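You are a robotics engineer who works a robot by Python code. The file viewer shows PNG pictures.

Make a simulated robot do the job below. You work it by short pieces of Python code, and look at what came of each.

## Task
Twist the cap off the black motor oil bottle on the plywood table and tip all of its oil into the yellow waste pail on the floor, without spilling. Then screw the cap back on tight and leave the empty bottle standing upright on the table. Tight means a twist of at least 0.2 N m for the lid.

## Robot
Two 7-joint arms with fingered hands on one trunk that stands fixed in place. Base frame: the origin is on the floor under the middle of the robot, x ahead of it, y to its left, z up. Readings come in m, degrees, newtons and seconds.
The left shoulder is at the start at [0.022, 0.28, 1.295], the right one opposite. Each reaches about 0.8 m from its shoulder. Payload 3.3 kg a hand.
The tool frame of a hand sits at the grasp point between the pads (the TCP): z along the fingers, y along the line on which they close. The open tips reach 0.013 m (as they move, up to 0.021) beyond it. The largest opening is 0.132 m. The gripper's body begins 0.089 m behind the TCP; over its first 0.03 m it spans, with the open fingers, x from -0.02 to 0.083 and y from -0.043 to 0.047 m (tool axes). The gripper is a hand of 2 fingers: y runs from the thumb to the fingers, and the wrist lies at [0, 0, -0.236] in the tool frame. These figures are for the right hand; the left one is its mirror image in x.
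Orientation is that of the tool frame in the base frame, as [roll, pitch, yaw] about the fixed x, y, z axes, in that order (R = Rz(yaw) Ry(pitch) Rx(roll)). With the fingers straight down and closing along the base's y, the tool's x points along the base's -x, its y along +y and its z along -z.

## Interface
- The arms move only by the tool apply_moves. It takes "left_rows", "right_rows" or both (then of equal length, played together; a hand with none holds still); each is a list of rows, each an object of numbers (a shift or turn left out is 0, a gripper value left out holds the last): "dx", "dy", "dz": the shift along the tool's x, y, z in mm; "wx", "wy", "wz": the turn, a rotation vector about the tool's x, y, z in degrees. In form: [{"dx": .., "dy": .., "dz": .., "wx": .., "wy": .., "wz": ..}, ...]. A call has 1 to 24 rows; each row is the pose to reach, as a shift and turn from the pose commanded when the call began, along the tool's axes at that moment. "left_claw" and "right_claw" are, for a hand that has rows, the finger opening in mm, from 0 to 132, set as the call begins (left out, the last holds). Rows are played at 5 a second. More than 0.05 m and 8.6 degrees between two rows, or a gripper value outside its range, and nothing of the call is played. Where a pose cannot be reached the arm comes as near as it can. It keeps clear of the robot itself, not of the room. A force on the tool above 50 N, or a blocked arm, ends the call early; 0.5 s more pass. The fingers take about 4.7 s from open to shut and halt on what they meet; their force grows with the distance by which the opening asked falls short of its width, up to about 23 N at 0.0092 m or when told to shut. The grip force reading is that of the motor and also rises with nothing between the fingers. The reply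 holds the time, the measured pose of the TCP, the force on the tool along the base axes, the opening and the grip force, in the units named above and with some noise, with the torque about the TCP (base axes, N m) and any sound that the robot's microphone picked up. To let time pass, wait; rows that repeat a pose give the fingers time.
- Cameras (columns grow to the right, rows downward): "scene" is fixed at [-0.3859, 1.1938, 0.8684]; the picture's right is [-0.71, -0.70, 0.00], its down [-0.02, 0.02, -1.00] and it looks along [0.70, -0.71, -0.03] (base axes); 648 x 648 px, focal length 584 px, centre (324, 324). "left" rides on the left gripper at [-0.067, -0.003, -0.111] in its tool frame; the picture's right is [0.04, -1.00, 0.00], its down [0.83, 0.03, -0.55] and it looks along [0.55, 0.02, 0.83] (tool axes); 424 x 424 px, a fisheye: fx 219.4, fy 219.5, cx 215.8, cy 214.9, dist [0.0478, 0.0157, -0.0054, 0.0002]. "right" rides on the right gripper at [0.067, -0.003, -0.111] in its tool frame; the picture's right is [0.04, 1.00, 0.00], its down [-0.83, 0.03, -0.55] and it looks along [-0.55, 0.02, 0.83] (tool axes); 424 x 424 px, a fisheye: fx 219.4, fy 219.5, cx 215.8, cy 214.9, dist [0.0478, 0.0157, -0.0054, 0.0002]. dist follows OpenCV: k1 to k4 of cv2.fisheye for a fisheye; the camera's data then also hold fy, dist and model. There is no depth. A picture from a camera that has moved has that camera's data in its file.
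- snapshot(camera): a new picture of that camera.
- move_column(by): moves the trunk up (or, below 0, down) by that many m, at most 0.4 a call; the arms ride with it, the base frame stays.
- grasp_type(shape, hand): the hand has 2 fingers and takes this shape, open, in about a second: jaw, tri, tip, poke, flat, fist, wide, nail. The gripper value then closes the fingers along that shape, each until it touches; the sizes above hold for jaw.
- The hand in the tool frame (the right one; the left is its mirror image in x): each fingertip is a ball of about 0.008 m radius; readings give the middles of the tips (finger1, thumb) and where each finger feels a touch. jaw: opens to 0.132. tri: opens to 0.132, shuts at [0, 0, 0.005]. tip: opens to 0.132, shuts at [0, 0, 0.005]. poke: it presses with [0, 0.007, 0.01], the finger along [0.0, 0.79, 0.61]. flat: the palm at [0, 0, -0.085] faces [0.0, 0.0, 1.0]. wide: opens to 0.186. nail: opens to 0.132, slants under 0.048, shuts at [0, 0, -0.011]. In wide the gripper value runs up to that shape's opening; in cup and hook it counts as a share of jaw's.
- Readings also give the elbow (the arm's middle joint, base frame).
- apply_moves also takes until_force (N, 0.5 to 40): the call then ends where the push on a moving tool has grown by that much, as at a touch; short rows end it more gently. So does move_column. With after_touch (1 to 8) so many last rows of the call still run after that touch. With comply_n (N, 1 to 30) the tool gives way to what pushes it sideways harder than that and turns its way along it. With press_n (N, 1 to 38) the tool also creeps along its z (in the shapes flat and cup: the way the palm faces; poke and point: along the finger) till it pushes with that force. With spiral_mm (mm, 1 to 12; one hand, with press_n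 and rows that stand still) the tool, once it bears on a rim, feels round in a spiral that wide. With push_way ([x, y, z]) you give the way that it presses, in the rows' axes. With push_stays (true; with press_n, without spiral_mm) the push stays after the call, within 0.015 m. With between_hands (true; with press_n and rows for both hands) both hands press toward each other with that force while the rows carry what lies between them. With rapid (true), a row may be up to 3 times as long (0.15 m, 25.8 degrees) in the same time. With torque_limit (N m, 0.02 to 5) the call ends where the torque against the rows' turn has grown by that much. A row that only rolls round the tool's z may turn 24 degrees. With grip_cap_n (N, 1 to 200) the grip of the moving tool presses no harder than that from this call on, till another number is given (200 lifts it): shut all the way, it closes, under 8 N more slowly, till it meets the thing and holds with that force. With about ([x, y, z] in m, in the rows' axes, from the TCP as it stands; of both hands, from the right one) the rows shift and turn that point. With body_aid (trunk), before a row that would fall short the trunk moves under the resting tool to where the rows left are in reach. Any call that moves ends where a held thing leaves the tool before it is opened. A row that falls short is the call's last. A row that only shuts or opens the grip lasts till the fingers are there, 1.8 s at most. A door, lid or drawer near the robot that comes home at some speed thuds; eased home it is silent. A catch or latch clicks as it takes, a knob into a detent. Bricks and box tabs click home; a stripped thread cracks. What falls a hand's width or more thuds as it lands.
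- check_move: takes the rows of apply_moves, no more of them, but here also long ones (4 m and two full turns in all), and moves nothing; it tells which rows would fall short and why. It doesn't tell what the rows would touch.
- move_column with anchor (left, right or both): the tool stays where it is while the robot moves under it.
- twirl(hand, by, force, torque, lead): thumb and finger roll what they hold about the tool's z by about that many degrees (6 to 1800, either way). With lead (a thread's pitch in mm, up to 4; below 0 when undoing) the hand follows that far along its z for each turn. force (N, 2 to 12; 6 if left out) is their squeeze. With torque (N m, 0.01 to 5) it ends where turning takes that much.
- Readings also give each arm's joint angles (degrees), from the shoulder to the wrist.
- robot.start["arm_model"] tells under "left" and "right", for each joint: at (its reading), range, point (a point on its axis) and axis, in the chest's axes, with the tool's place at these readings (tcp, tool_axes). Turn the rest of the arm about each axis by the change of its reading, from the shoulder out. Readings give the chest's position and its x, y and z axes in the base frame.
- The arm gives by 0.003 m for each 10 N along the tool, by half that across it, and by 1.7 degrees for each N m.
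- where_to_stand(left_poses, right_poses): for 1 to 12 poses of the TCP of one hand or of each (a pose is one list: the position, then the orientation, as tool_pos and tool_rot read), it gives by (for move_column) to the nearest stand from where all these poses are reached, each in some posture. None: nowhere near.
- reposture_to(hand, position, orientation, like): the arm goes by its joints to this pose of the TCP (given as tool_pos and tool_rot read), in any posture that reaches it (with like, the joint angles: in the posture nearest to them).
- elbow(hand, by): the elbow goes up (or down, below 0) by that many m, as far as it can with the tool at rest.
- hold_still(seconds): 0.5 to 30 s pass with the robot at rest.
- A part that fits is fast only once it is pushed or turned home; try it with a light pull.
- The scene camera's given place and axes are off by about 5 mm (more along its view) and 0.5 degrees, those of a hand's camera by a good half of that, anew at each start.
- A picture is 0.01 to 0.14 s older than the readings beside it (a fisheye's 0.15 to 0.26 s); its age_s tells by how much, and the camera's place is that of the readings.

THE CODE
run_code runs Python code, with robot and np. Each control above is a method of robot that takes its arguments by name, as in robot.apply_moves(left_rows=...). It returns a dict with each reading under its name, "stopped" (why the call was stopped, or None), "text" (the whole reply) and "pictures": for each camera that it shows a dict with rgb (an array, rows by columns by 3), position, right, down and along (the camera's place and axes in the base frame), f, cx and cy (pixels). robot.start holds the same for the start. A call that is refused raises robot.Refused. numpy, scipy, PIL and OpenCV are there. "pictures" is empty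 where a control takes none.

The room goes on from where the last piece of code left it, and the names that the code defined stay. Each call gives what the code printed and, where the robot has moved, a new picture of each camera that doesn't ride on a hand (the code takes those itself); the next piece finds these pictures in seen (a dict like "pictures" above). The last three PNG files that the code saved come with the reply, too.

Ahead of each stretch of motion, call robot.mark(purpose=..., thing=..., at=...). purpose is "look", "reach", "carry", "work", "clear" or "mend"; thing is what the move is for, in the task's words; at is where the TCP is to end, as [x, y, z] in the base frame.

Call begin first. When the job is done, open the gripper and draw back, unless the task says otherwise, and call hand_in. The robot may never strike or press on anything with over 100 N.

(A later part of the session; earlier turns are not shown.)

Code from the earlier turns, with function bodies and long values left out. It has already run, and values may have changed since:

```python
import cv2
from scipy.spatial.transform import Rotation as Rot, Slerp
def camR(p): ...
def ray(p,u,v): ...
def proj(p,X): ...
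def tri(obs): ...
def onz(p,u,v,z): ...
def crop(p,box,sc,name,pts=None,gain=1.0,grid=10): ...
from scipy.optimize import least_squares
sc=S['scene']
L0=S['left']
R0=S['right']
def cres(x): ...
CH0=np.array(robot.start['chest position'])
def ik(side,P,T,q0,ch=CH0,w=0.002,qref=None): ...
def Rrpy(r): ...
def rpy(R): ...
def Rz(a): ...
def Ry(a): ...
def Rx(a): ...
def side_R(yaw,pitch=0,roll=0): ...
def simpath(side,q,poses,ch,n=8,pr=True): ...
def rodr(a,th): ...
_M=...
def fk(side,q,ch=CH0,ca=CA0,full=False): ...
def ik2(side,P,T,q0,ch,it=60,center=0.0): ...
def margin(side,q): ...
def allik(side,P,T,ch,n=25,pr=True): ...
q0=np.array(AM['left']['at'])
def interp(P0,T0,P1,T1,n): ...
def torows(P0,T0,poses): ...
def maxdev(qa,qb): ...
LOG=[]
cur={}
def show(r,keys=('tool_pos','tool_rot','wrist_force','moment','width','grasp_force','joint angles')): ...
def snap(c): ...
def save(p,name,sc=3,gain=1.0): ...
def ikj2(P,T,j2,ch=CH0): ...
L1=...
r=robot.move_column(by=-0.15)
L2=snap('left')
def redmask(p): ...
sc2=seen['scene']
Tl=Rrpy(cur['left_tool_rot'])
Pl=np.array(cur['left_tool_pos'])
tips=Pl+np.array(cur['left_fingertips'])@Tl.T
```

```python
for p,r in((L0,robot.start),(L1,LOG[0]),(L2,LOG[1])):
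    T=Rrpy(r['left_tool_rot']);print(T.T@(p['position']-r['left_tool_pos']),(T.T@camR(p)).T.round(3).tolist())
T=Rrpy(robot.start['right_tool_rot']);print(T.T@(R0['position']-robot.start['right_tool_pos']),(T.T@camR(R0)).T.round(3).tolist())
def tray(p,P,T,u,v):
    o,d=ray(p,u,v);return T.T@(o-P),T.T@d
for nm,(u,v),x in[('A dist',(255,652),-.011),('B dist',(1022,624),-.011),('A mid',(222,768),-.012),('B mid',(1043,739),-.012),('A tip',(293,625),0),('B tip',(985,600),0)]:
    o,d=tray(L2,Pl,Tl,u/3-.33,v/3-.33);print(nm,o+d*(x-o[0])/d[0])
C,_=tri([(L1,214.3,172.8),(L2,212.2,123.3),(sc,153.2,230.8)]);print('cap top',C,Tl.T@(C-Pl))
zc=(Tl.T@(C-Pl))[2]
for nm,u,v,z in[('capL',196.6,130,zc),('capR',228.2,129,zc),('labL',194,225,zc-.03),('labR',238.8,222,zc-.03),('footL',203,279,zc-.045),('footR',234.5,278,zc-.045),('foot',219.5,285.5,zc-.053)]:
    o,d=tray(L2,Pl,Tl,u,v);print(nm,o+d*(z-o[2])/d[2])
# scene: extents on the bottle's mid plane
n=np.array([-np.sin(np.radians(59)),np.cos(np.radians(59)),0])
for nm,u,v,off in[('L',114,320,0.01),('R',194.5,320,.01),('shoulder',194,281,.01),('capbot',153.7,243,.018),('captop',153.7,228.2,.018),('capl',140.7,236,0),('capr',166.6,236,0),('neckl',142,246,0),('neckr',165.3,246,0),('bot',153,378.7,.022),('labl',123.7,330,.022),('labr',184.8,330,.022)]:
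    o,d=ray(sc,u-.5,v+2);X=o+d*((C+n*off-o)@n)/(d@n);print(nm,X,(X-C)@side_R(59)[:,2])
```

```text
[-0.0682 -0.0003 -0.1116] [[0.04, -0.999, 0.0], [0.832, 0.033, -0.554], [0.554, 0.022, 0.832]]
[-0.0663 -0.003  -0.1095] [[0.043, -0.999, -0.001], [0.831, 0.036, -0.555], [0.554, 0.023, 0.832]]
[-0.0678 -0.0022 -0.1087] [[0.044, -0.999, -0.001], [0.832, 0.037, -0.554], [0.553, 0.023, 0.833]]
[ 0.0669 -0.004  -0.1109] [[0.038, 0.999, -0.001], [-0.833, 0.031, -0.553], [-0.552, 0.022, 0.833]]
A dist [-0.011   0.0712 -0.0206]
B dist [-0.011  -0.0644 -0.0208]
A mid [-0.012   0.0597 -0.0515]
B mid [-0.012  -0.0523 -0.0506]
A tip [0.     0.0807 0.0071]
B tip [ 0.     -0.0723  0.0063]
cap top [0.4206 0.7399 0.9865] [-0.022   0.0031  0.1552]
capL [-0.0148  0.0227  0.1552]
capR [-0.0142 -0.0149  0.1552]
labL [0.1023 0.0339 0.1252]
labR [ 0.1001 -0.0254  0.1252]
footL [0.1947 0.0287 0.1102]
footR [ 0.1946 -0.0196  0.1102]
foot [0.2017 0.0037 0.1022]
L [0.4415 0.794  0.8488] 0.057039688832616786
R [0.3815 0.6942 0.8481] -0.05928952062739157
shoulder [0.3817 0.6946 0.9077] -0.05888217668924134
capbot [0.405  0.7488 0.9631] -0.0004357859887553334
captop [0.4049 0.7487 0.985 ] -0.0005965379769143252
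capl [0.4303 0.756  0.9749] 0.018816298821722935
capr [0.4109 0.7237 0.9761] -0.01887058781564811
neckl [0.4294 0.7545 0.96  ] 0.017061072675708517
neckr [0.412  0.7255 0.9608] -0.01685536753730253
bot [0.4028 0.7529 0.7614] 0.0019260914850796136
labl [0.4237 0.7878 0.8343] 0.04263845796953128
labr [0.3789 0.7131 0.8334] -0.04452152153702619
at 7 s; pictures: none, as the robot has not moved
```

```python
import time
def cmdpose(h):
    key=f'{h} fingertips at the last pose, as now bent (base frame)';pts=[]
    for k in('dx','dy','dz'):
        pts.append([np.mean(robot.check_move(**{f'{h}_rows':[{k:s*900.}]})[key],axis=0) for s in(1,-1)])
    pts=np.array(pts);M=((pts[:,0]-pts[:,1])/1.8).T;U,_,Vt=np.linalg.svd(M);T=U@Vt
    return pts.mean((0,1))-T@np.mean(cur[f'{h}_fingertips'],axis=0),T
t=time.time();PL,TL=cmdpose('left');print(PL,np.degrees(Rot.from_matrix(TL@side_R(59).T).as_rotvec()),time.time()-t)
print([snap('left')['position'] for i in range(4)])
def ease(n):
    s=np.linspace(0,1,n+1)[1:];return s*s*(3-2*s)
fw=side_R(59)[:,2]
G=PL+fw*0.150+[0,0,-0.085]
poses=[]
for s in ease(11):
    # quadratic curve: sinks early, ends level
    c=PL+fw*0.05+[0,0,-0.085]
    poses.append(((1-s)**2*PL+2*s*(1-s)*c+s*s*G,side_R(59)))
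robot.mark(purpose='reach',thing='black motor oil bottle',at=list(map(float,G)))
r=robot.apply_moves(left_rows=torows(PL,TL,poses),left_claw=82);show(r)
PL,TL=poses[-1]
L3=snap('left');save(L3,'l3.png',gain=1.6)
s3=snap('scene');crop(s3,(95,215,275,395),7,'a.png',gain=1.6)
```

```text
[0.3456 0.6057 0.9638] [-0.0216  0.0082  0.0035] 2.0984573364257812
[array([0.2902, 0.5106, 1.033 ]), array([0.2902, 0.5106, 1.033 ]), array([0.2902, 0.5106, 1.033 ]), array([0.2902, 0.5106, 1.033 ])]
t: 9.6
left_tool_pos: [0.4214, 0.7329, 0.8766]
left_tool_rot: [134.8, 89.8, -166.1]
left_wrist_force: [0.0, -1.2, 0.4]
left_moment: [0.03, -0.02, -0.01]
left_width: 0.0813
left_grasp_force: 0.1
left_shape: jaw
left_fingertips: [[0.0005, 0.0489, 0.0047], [0.0002, -0.0495, 0.0045]]
left_joint angles: [12.1, 17.6, 20.3, 58.3, 34.5, 5.3, 108.3]
left_elbow: [0.1054, 0.3739, 0.9624]
right_tool_pos: [0.2824, 0.0317, 1.0801]
right_tool_rot: [-179.9, -0.1, -179.9]
right_wrist_force: [0.0, -0.6, 0.3]
right_moment: [-0.01, -0.01, 0.0]
right_width: 0.132
right_grasp_force: 0.0
right_shape: jaw
right_fingertips: [[-0.0007, 0.0739, 0.0039], [0.0, -0.0739, 0.0052]]
right_joint angles: [124.7, -14.4, -89.0, 86.6, -83.8, 32.8, 103.2]
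right_elbow: [0.251, -0.1778, 1.3817]
left joints allow a turn about the tool's z of: [360.0, -170.0]
trunk travel left (down, up): [-0.509, 0.251]
chest position: [0.0068, 0.0026, 1.2269]
chest axes: [[0.9998, 0.0, -0.0206], [0.0, 1.0, -0.0023], [0.0206, 0.0022, 0.9998]]
at 10 s; pictures: scene, l3.png, a.png
```

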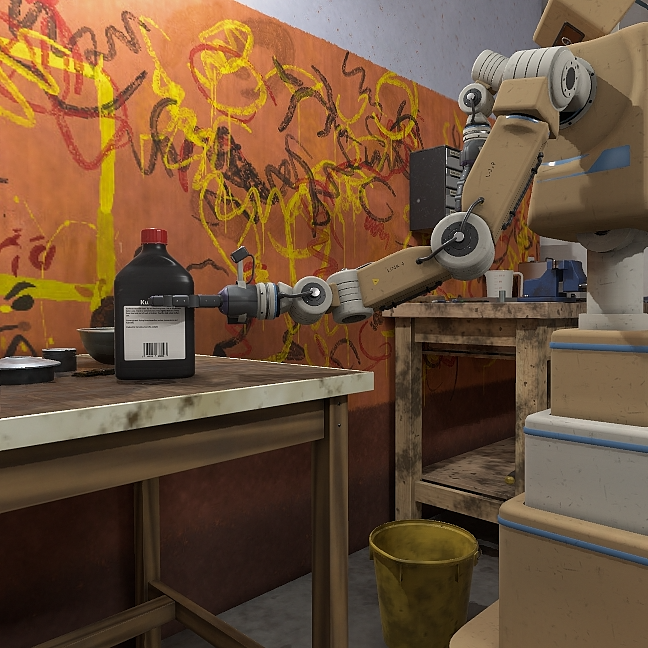

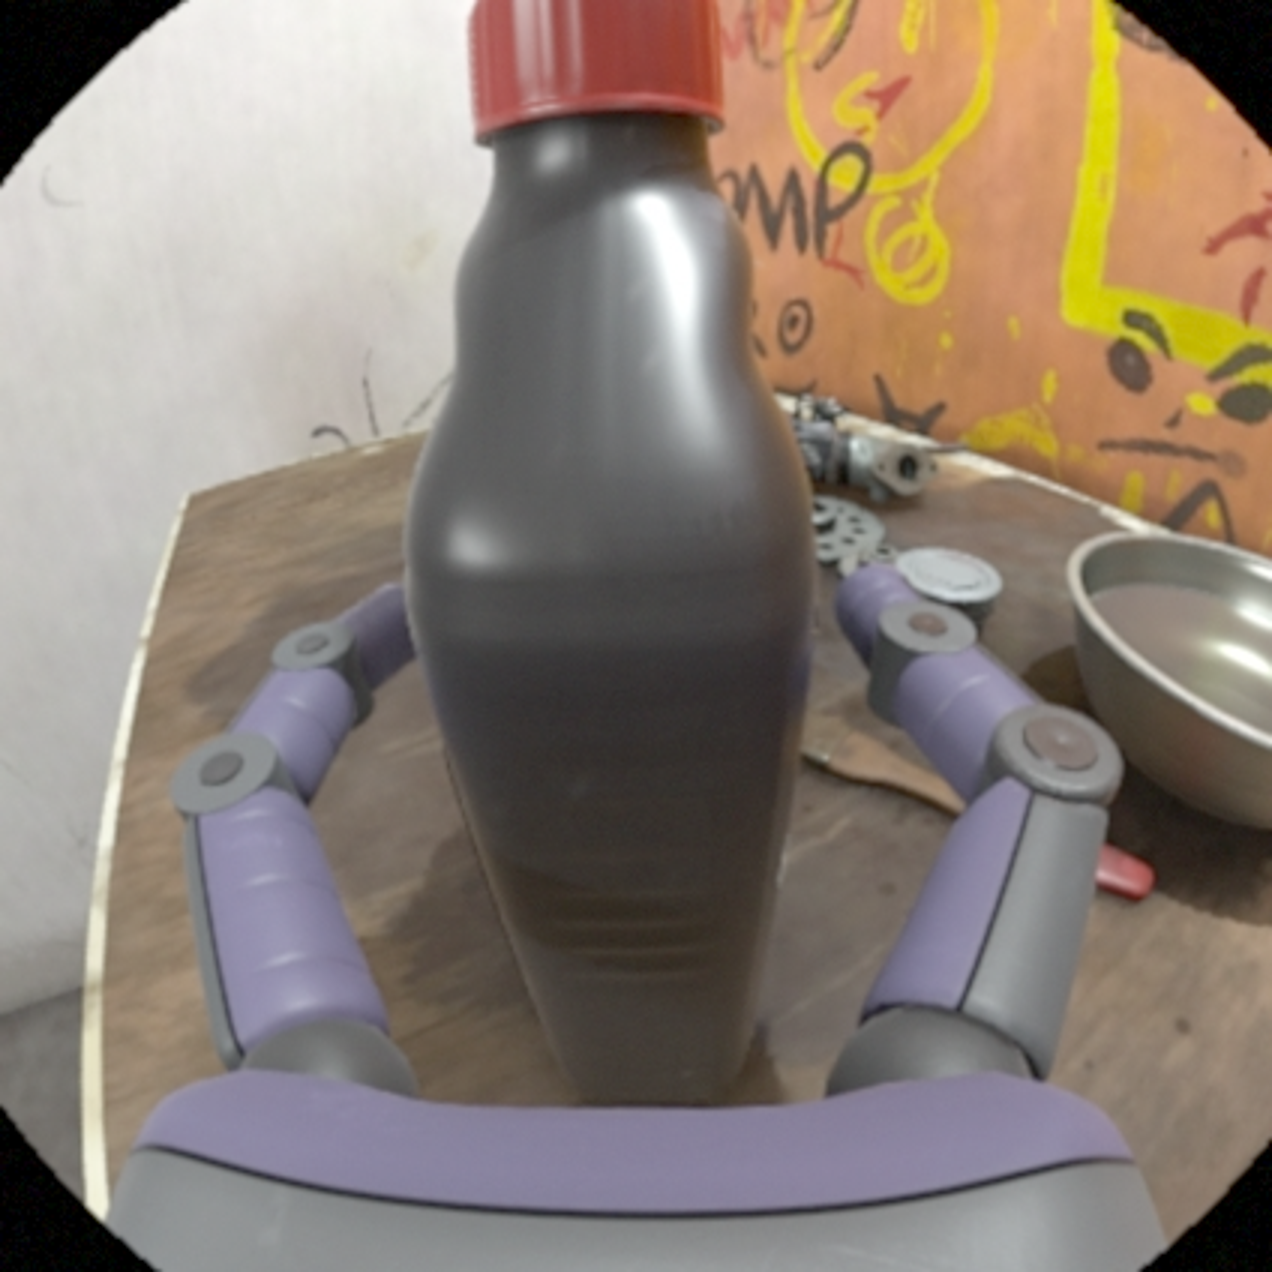

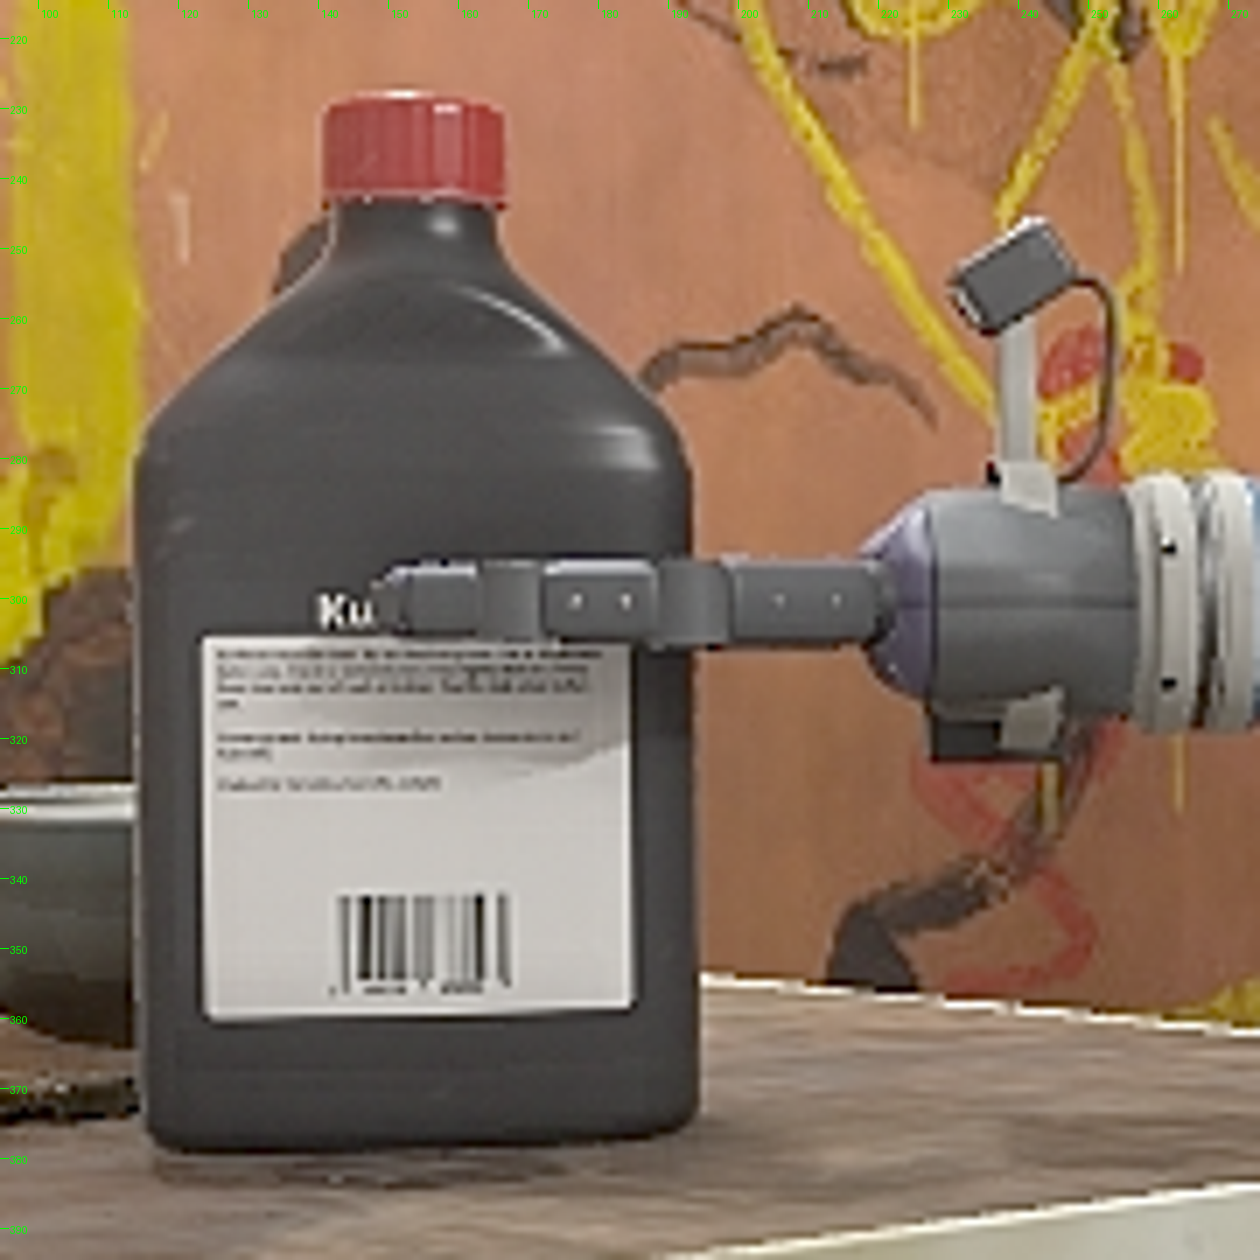

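```python
def toolcam(h):
    sg=-1 if h=='left' else 1
    r=np.array([0.0405,sg*0.999,0]);a=np.array([-sg*.553,.0224,.8328]);a/=np.linalg.norm(a);r=r-a*(r@a);r/=np.linalg.norm(r)
    return dict(position=np.array([sg*.067,-.003,-.111]),right=r,down=np.cross(a,r),along=a,f=219.4,fy=219.5,cx=215.8,cy=214.9,dist=L0['dist'],model='fisheye')
CL=toolcam('left');CR=toolcam('right');print(CL['down'],CR['down'])
def at(c,u,v,ax,val):
    o,d=ray(c,u/3-.33,v/3-.33);return o+d*(val-o[ax])/d[ax]
for nm,uv,ax,val in[('Ad',(314,642),0,-.011),('Bd',(928,623),0,-.011),('Am',(222,768),0,-.012),('Bm',(1061,742),0,-.012),('capL',(474,140),2,.003),('capR',(725,125),2,.003),('bL',(405,570),2,-.035),('bR',(814,555),2,-.035),('fL',(560,1070),2,-.04),('fR',(745,1060),2,-.04)]:
    print(nm,at(CL,*uv,ax,val))
PR,TR=cmdpose('right');print(PR,rpy(TR))
ch=np.array(cur['chest position'])
def down_R(yaw): return Rz(yaw)@Rrpy([180,0,180])
for P in([.42,-.06,1.0],[.42,-.10,1.0],[.38,-.08,1.02],[.45,-.08,1.05],[.42,-.12,1.05]):
    print(P,robot.check_move(right_rows=torows(PR,TR,interp(PR,TR,P,down_R(-60),8)))['text'])
    q,e1,e2=ik2('right',P,down_R(-60),cur['right_joint angles'],ch,it=80,center=.2);print('  R',np.round(q),round(e1,4),fk('right',q,ch,full=True)[2][3])
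    for yaw in(-35,-50):
        q,e1,e2=ik2('left',np.array(P)-[0,0,.1],side_R(yaw),[2,15,-29,110,-20,-9,108],ch,it=80,center=.2);print('  L',yaw,np.round(q),round(e1,4),fk('left',q,ch,full=True)[2][3:5].ravel())
```

```text
[ 0.8322  0.0337 -0.5535] [-0.8322  0.0337 -0.5535]
Ad [-0.011   0.0577 -0.0219]
Bd [-0.011  -0.0471 -0.0227]
Am [-0.012   0.0577 -0.0549]
Bm [-0.012  -0.0551 -0.0544]
capL [-0.0878  0.0236  0.003 ]
capR [-0.0875 -0.0157  0.003 ]
bL [-0.03    0.0312 -0.035 ]
bR [-0.0298 -0.023  -0.035 ]
fL [ 0.126   0.0304 -0.04  ]
fR [ 0.1202 -0.0225 -0.04  ]
[0.281  0.0292 1.0807] [-179.9999   -0.3501  179.9682]
[0.42, -0.06, 1.0] every row is in reach
right fingertips at the last pose, as now bent (base frame): [[0.484, -0.023, 0.996], [0.356, -0.097, 0.996]]
  R [ 114.   -6. -114.   72.  -72.   31.  137.] 0.0 [ 0.29   -0.2245  1.3341]
  L -35 [  3.   4. -55.  89.  20.   1.  95.] 0.0 [0.0538 0.276  0.9368 0.1684 0.1162 0.9007]
  L -50 [  6.   8. -42.  89.  -8.   4.  99.] 0.0 [0.072  0.3019 0.9401 0.2222 0.1748 0.9044]
[0.42, -0.1, 1.0] every row is in reach
right fingertips at the last pose, as now bent (base frame): [[0.485, -0.063, 0.996], [0.356, -0.137, 0.996]]
  R [ 115.    2. -114.   80.  -72.   28.  137.] 0.0 [ 0.293  -0.2643  1.3398]
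  L -35 [  7.  -2. -61.  82.  26.   1.  96.] 0.0 [0.071  0.2461 0.9411 0.1684 0.0761 0.901 ]
  L -50 [ 10.   4. -49.  84.  -1.   3.  99.] 0.0 [0.0881 0.2781 0.9425 0.2222 0.1348 0.904 ]
[0.38, -0.08, 1.02] every row is in reach
right fingertips at the last pose, as now bent (base frame): [[0.444, -0.043, 1.016], [0.316, -0.117, 1.016]]
  R [ 119.    2. -110.   90.  -71.   29.  148.] 0.0 [ 0.2833 -0.2641  1.3607]
  L -35 [  0.   3. -62.  96.  27.  -3.  90.] 0.0 [0.0353 0.2721 0.9355 0.1285 0.0962 0.9163]
  L -50 [  2.   9. -49.  98.  -1.  -2.  97.] 0.0 [0.0505 0.304  0.9374 0.1829 0.1555 0.9173]
[0.45, -0.08, 1.05] every row is in reach
right fingertips at the last pose, as now bent (base frame): [[0.514, -0.043, 1.046], [0.386, -0.117, 1.046]]
  R [ 121.   -9. -123.   61.  -72.   44.  128.] 0.0 [ 0.2752 -0.2124  1.3599]
  L -35 [ 12.   2. -59.  92.  23. -10.  97.] 0.0 [0.0942 0.2664 0.9442 0.2002 0.0969 0.9378]
  L -50 [ 13.   6. -44.  92.  -7.  -5. 104.] 0.0 [0.1065 0.2911 0.9475 0.254  0.1561 0.9436]
[0.42, -0.12, 1.05] every row is in reach
right fingertips at the last pose, as now bent (base frame): [[0.485, -0.083, 1.046], [0.356, -0.157, 1.046]]
  R [ 123.    4. -116.   82.  -72.   36.  135.] 0.0 [ 0.2751 -0.2767  1.3766]
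  L -35 [ 11.  -3. -67.  89.  32. -10.  95.] 0.0 [0.0896 0.2394 0.9457 0.1698 0.0564 0.938 ]
  L -50 [ 13.   3. -54.  92.   3.  -7. 102.] 0.0 [0.1023 0.2744 0.9461 0.2244 0.1161 0.9412]
at 10 s; pictures: scene
```

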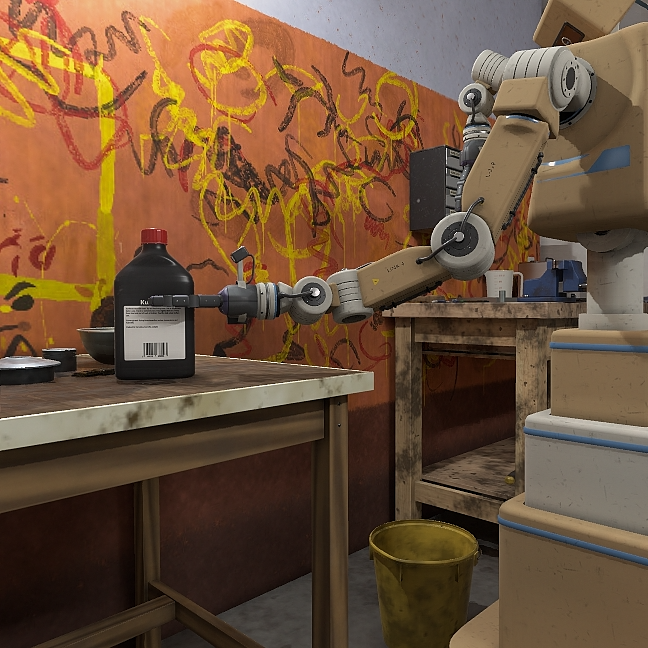

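```python
def show(r,hands=('left','right')):
    LOG.append(r);cur.update({k:v for k,v in r.items() if k!='pictures'})
    for l in r['text'].split('\n'):
        if any(l.startswith(h+'_') for h in('left','right') if h not in hands) or '_shape' in l: continue
        print(l)
    if r['stopped']: print('STOPPED',r['stopped'])
GRASP=(PL.copy(),TL.copy())
r=robot.apply_moves(left_rows=[{}],left_claw=0);show(r,['left'])
L4=snap('left');save(L4,'l4.png',sc=2,gain=1.6)
```

```text
t: 11.5
left_tool_pos: [0.4214, 0.733, 0.8767]
left_tool_rot: [141.1, 89.6, -159.7]
left_wrist_force: [-0.1, 0.8, 0.8]
left_mean force: [-0.15, 0.23, 0.13]
left_moment: [-0.01, 0.02, 0.02]
left_width: 0.0512
left_grasp_force: 22.8
left_fingertips: [[0.0002, 0.0341, 0.0054], [0.0005, -0.0345, 0.004]]
left_touch: [[-0.0006, 0.0292, 0.0049], [0.0001, -0.0278, 0.004]]
left_joint angles: [12.1, 17.6, 20.3, 58.4, 34.5, 5.2, 108.3]
left_elbow: [0.1016, 0.3784, 0.9645]
left joints allow a turn about the tool's z of: [360.0, -170.0]
trunk travel left (down, up): [-0.509, 0.251]
chest position: [0.0069, 0.0027, 1.2269]
chest axes: [[0.9998, -0.0001, -0.0207], [0.0, 1.0, -0.0024], [0.0207, 0.0024, 0.9998]]
at 12 s; pictures: scene, l4.png
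```

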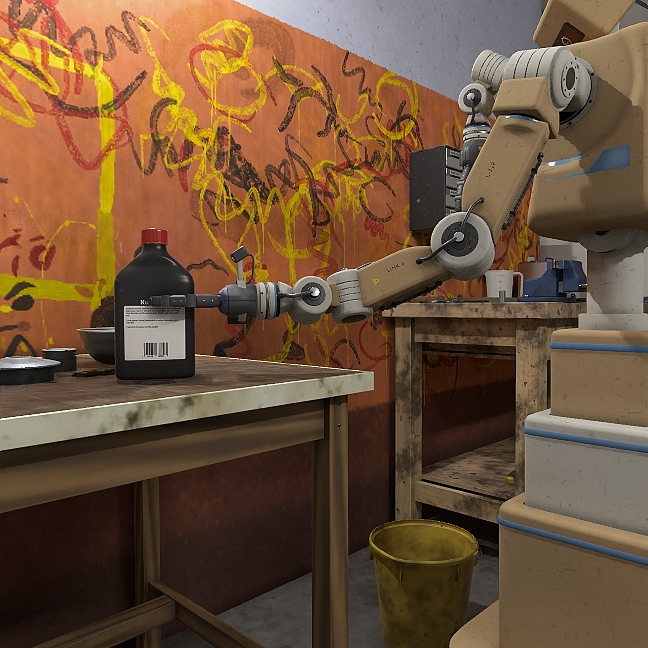

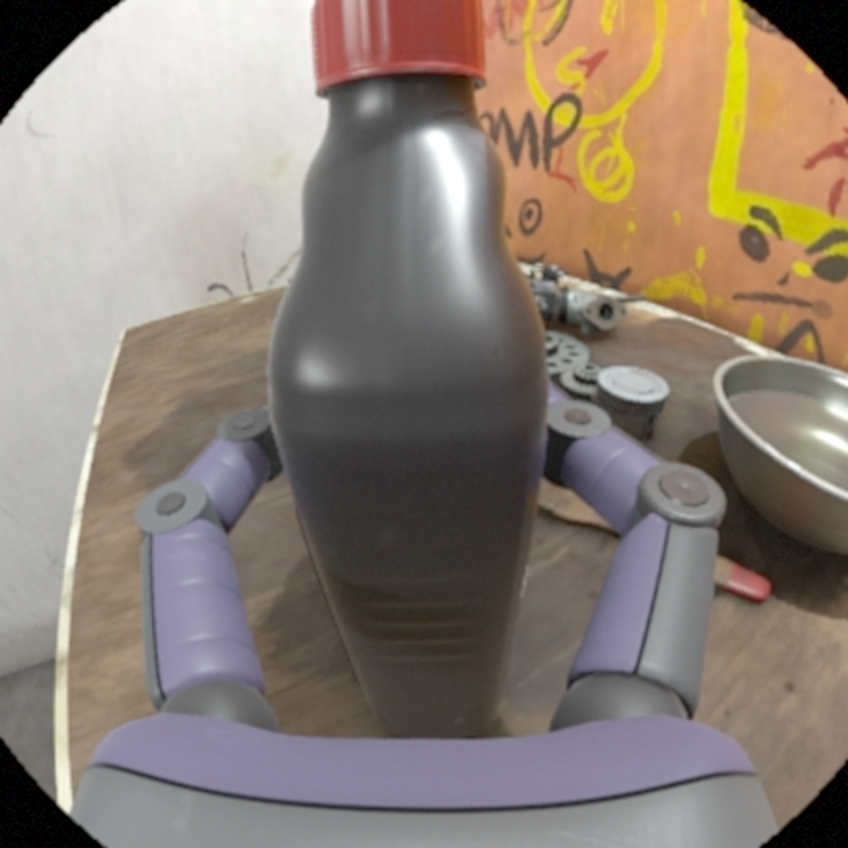

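```python
robot.mark(purpose='carry',thing='black motor oil bottle',at=[.417,-.056,.915])
poses=[(PL+np.array([0,0,.04])*s,TL) for s in ease(4)];poses+=poses[-1:]*2
r=robot.apply_moves(left_rows=torows(PL,TL,poses));show(r,['left']);PL,TL=poses[-1]
L5=snap('left');save(L5,'l5.png',sc=2,gain=1.6)
print('bowl',onz(L2,920/3,600/3,.83),onz(L2,1100/3,705/3,.83),onz(L2,1000/3,680/3,.83))
```

```text
t: 12.8
left_tool_pos: [0.422, 0.7334, 0.9188]
left_tool_rot: [105.5, 89.8, 164.6]
left_wrist_force: [0.3, 0.1, -3.1]
left_mean force: [0.03, 0.38, -2.51]
left_moment: [0.0, 0.02, 0.0]
left_width: 0.0512
left_grasp_force: 23.2
left_fingertips: [[0.0002, 0.0341, 0.0054], [0.0, -0.0324, 0.0046]]
left_touch: [[-0.0004, 0.0291, 0.0048], [-0.0004, -0.0284, 0.0037]]
left_joint angles: [8.1, 19.5, 18.4, 71.1, 36.1, -5.0, 106.1]
left_elbow: [0.0853, 0.3858, 0.9627]
left joints allow a turn about the tool's z of: [360.0, -160.0]
trunk travel left (down, up): [-0.509, 0.251]
chest position: [0.007, 0.003, 1.2267]
chest axes: [[0.9998, -0.0001, -0.0208], [0.0, 1.0, -0.0026], [0.0208, 0.0026, 0.9998]]
bowl [0.6055 0.7213 0.83  ] [0.605 0.591 0.83 ] [0.5757 0.6395 0.83  ]
at 13 s; pictures: scene, l5.png
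```

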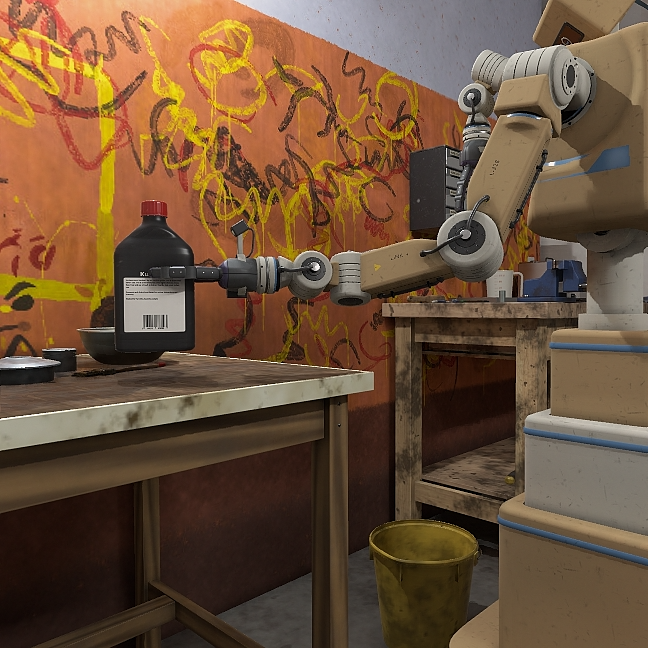

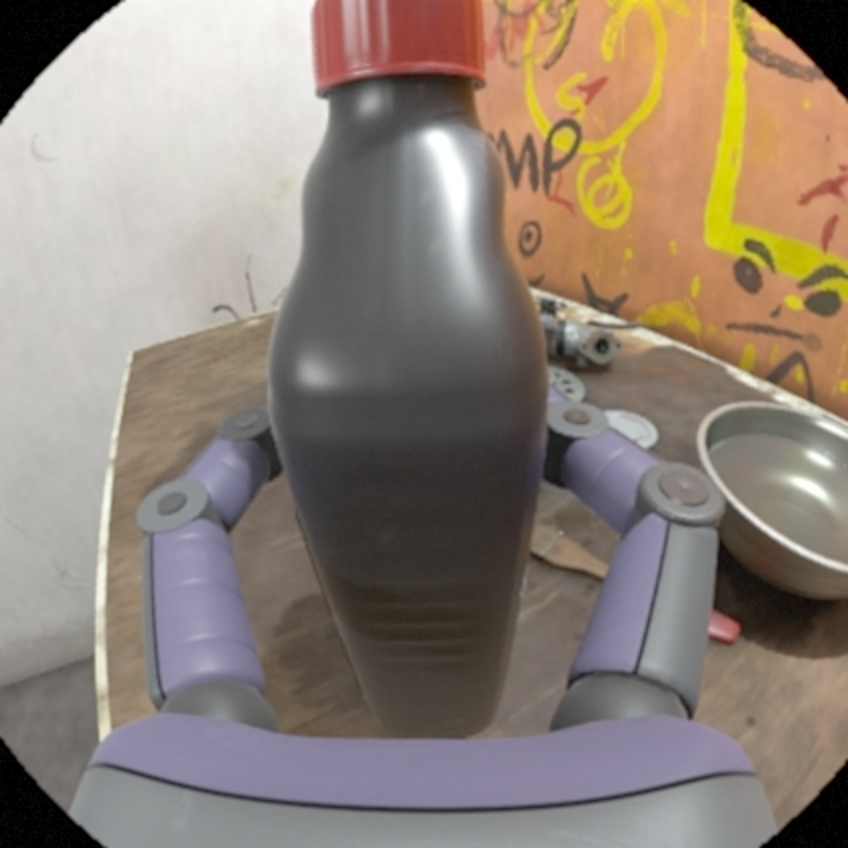

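```python
def trap(n,a=.2):
    t=np.linspace(0,1,n+1)[1:];v=1/(1-a)
    return np.where(t<a,v*t*t/(2*a),np.where(t>1-a,1-v*(1-t)**2/(2*a),v*(t-a/2)))
def steps(P0,T0,poses):
    ps=[(P0,T0)]+list(poses)
    return max(np.linalg.norm(np.array(b[0])-a[0]) for a,b in zip(ps,ps[1:])),max(np.degrees(Rot.from_matrix(a[1].T@b[1]).magnitude()) for a,b in zip(ps,ps[1:]))
YW=-45;CAPXY=np.array([.42,-.07])
WL=np.r_[CAPXY,.912]-side_R(YW)[:,2]*.005
c=np.array([.52,.33,.92])
lp=[((1-s)**2*PL+2*s*(1-s)*c+s*s*WL,side_R(59+(YW-59)*s)) for s in trap(24)]
WR=np.r_[CAPXY,1.07];Y0=-75
sl=Slerp([0,1],Rot.from_matrix([TR,down_R(Y0)]))
rp=[(PR+(WR-PR)*s,sl(min(s,1)).as_matrix()) for s in list(ease(18))+[1]*6]
print(steps(PL,TL,lp),steps(PR,TR,rp))
c1=robot.check_move(left_rows=torows(PL,TL,lp),right_rows=torows(PR,TR,rp));print(c1['text'])
tp=interp(PR,TR,WR,down_R(Y0),4)+[(np.r_[CAPXY,1.013],down_R(Y0+a)) for a in range(0,331,30)]
c2=robot.check_move(right_rows=torows(PR,TR,tp));print(c2['text'])
if c1['text'].startswith('every row'):
    r=robot.apply_moves(left_rows=torows(PL,TL,lp),right_rows=torows(PR,TR,rp),right_claw=56);show(r)
    PL,TL=lp[-1];PR,TR=rp[-1]
    R1=snap('right');save(R1,'r1.png',gain=1.3);L6=snap('left');save(L6,'l6.png',sc=2,gain=1.4)
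    s=snap('scene');crop(s,(400,190,520,350),7,'a.png',gain=1.5)
```

```text
(np.float64(0.04251994257975388), np.float64(5.416666666666675)) (np.float64(0.014197631296361455), np.float64(6.221696081738961))
every row is in reach
left fingertips at the last pose, as now bent (base frame): [[0.444, -0.047, 0.912], [0.395, -0.093, 0.912]]
right fingertips at the last pose, as now bent (base frame): [[0.492, -0.051, 1.066], [0.349, -0.089, 1.066]]
right hand would fall short: row 14, 15, 16 (row 14: joint 5, 7 at its end (1 is at the shoulder); short by 0.001 m and 63.0 degrees; another posture of the arm reaches the last pose; with body_aid the robot looks for a place from which the rows are in reach)
right fingertips at the last pose, as now bent (base frame): [[0.492, -0.089, 1.009], [0.349, -0.051, 1.009]]
t: 18.8
left_tool_pos: [0.4159, -0.0693, 0.9126]
left_tool_rot: [-80.8, 89.8, -125.9]
left_wrist_force: [0.7, 0.3, -3.1]
left_moment: [-0.03, -0.04, 0.01]
left_width: 0.051
left_grasp_force: 23.5
left_fingertips: [[0.0002, 0.0341, 0.0054], [0.0, -0.0324, 0.0046]]
left_touch: [[0.0001, 0.0296, 0.0059], [0.0002, -0.0284, 0.0054]]
left_joint angles: [0.5, 2.3, -39.3, 93.1, -5.8, -0.9, 91.6]
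left_elbow: [0.0415, 0.2729, 0.9363]
right_tool_pos: [0.4205, -0.0694, 1.0705]
right_tool_rot: [-179.8, -0.1, 105.0]
right_wrist_force: [-0.5, -0.5, -0.4]
right_moment: [-0.03, -0.02, -0.01]
right_width: 0.056
right_grasp_force: 0.1
right_fingertips: [[0.0002, 0.036, 0.005], [0.0002, -0.036, 0.0048]]
right_joint angles: [125.5, -5.2, -114.7, 71.5, -75.0, 41.2, 149.5]
right_elbow: [0.2657, -0.2293, 1.3841]
left joints allow a turn about the tool's z of: [320.0, -80.0]
right joints allow a turn about the tool's z of: [20.0, -350.0]
trunk travel left (down, up): [-0.509, 0.251]
chest position: [0.0074, 0.0009, 1.2272]
chest axes: [[0.9998, 0.0, -0.0209], [0.0, 1.0, -0.0002], [0.0209, 0.0002, 0.9998]]
at 19 s; pictures: scene, r1.png, l6.png, a.png
```

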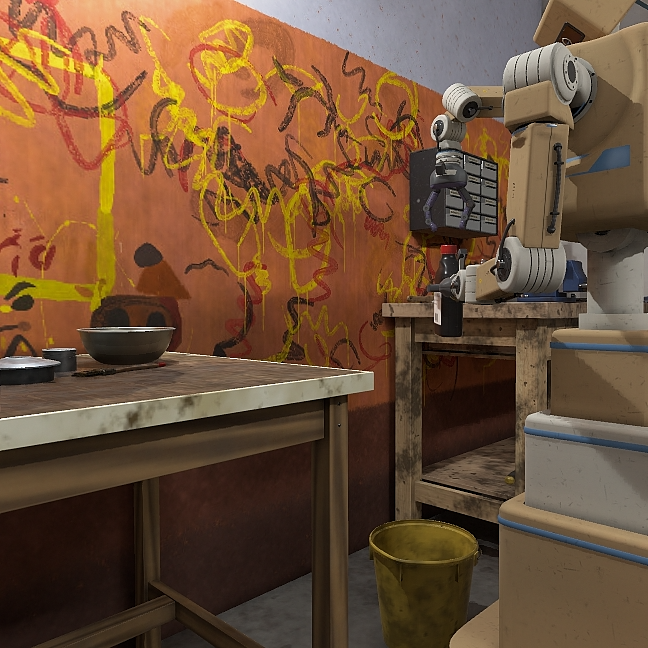

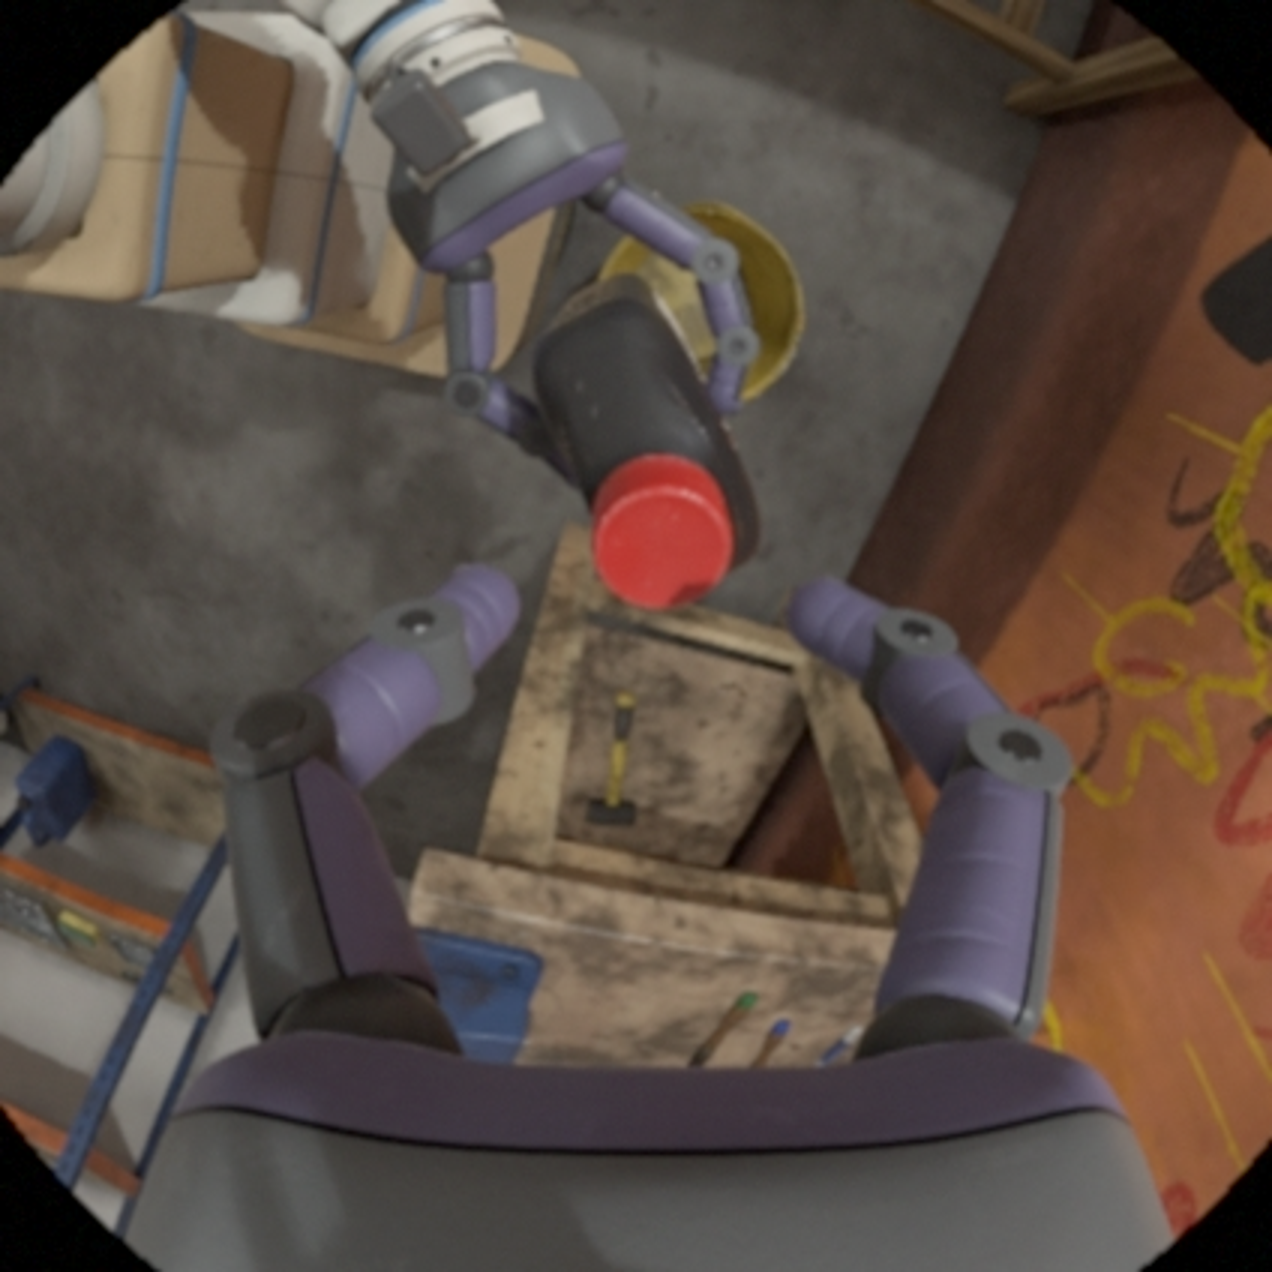

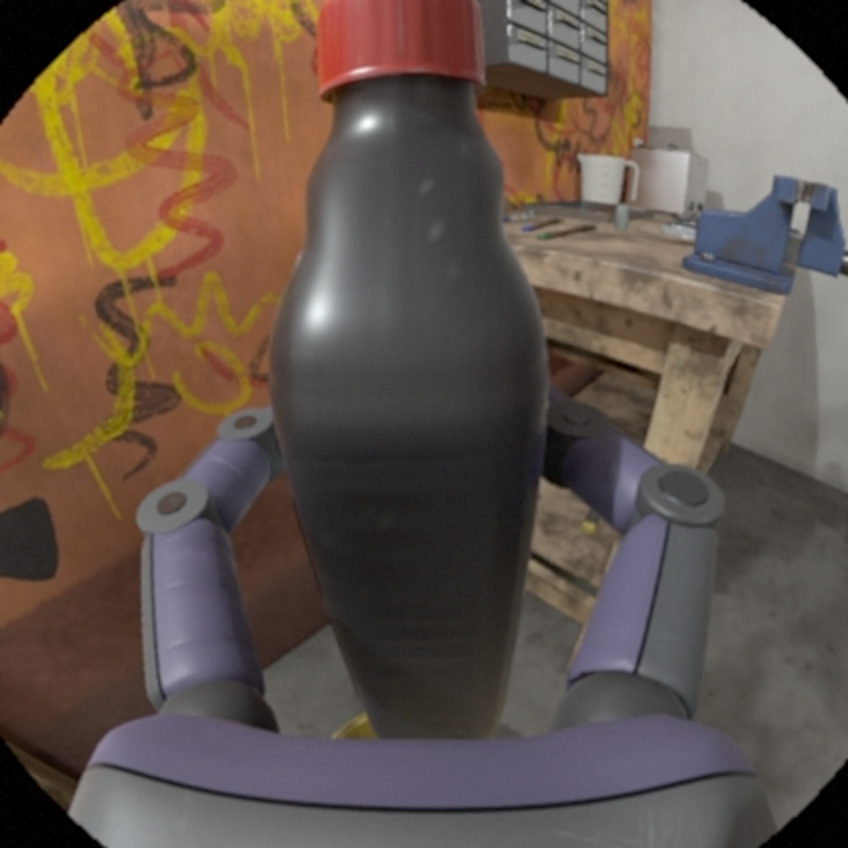

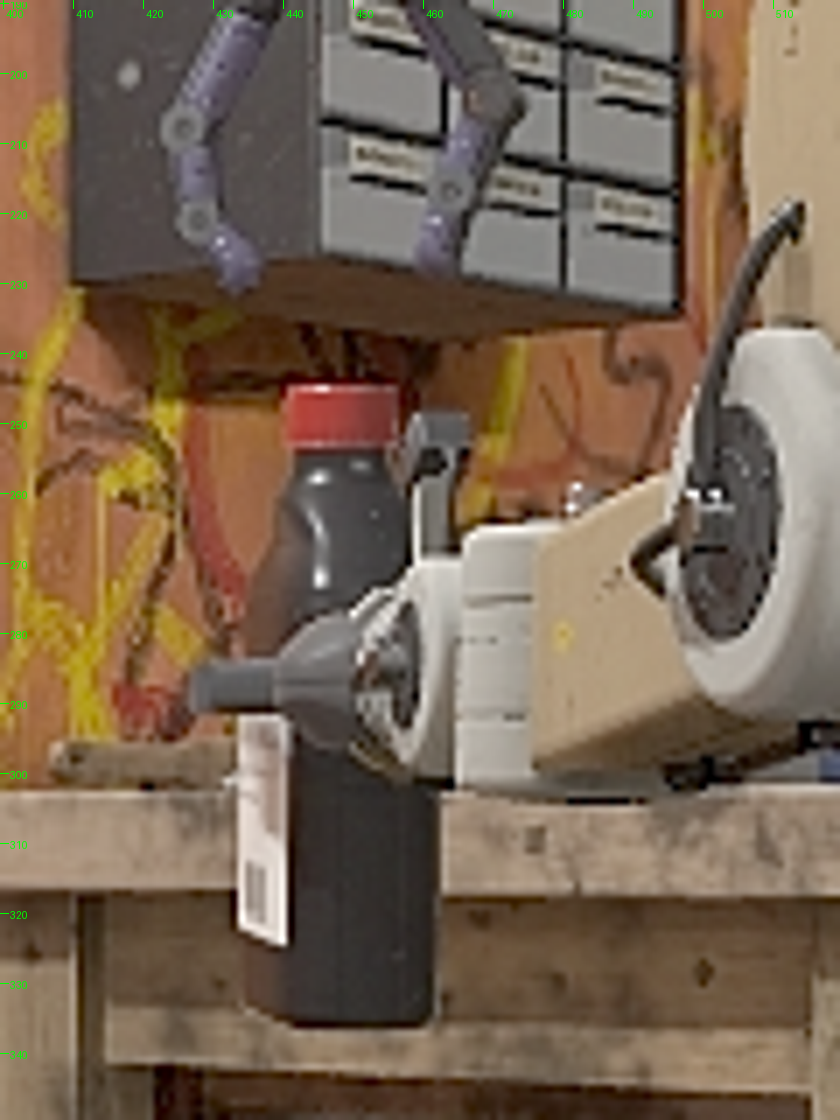

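```python
def redness(p):
    a=p['rgb'].astype(float);return (a[...,0]-np.maximum(a[...,1],a[...,2])*1.0)/(a.sum(2)+30)
crop(R1,(130,140,310,230),7,'a.png',gain=1.3)
a=np.concatenate([L5['rgb'][0:70,140:260],L6['rgb'][0:70,140:260]],0);crop({'rgb':a},(0,0,120,140),9,'b.png',gain=1.5)
a=np.concatenate([L5['rgb'][300:380,160:280],L6['rgb'][300:380,160:280]],0);crop({'rgb':a},(0,0,120,160),8,'c.png',gain=2.2)
for nm,uv,ax,val in[('Ad',(416,622),0,.011),('Bd',(917,630),0,.011),('Am',(270,724),0,.012),('Bm',(1020,744),0,.012),('Atip',(483,600),0,0),('Btip',(826,613),0,0)]:
    print(nm,at(CR,*uv,ax,val))
for nm,uv in[('l',(594,545)),('r',(733,547)),('t',(664,489)),('b',(662,607))]:
    print(nm,at(CR,*uv,2,.0495))
```

```text
Ad [ 0.011 -0.039 -0.022]
Bd [ 0.011   0.0459 -0.0189]
Am [ 0.012  -0.0517 -0.0503]
Bm [ 0.012   0.051  -0.0497]
Atip [ 0.     -0.0343  0.0048]
Btip [0.     0.0367 0.0044]
l [-0.0078 -0.0146  0.0495]
r [-0.0068  0.0228  0.0495]
t [0.0088 0.0034 0.0495]
b [-0.0263  0.0046  0.0495]
at 19 s; pictures: a.png, b.png, c.png
```

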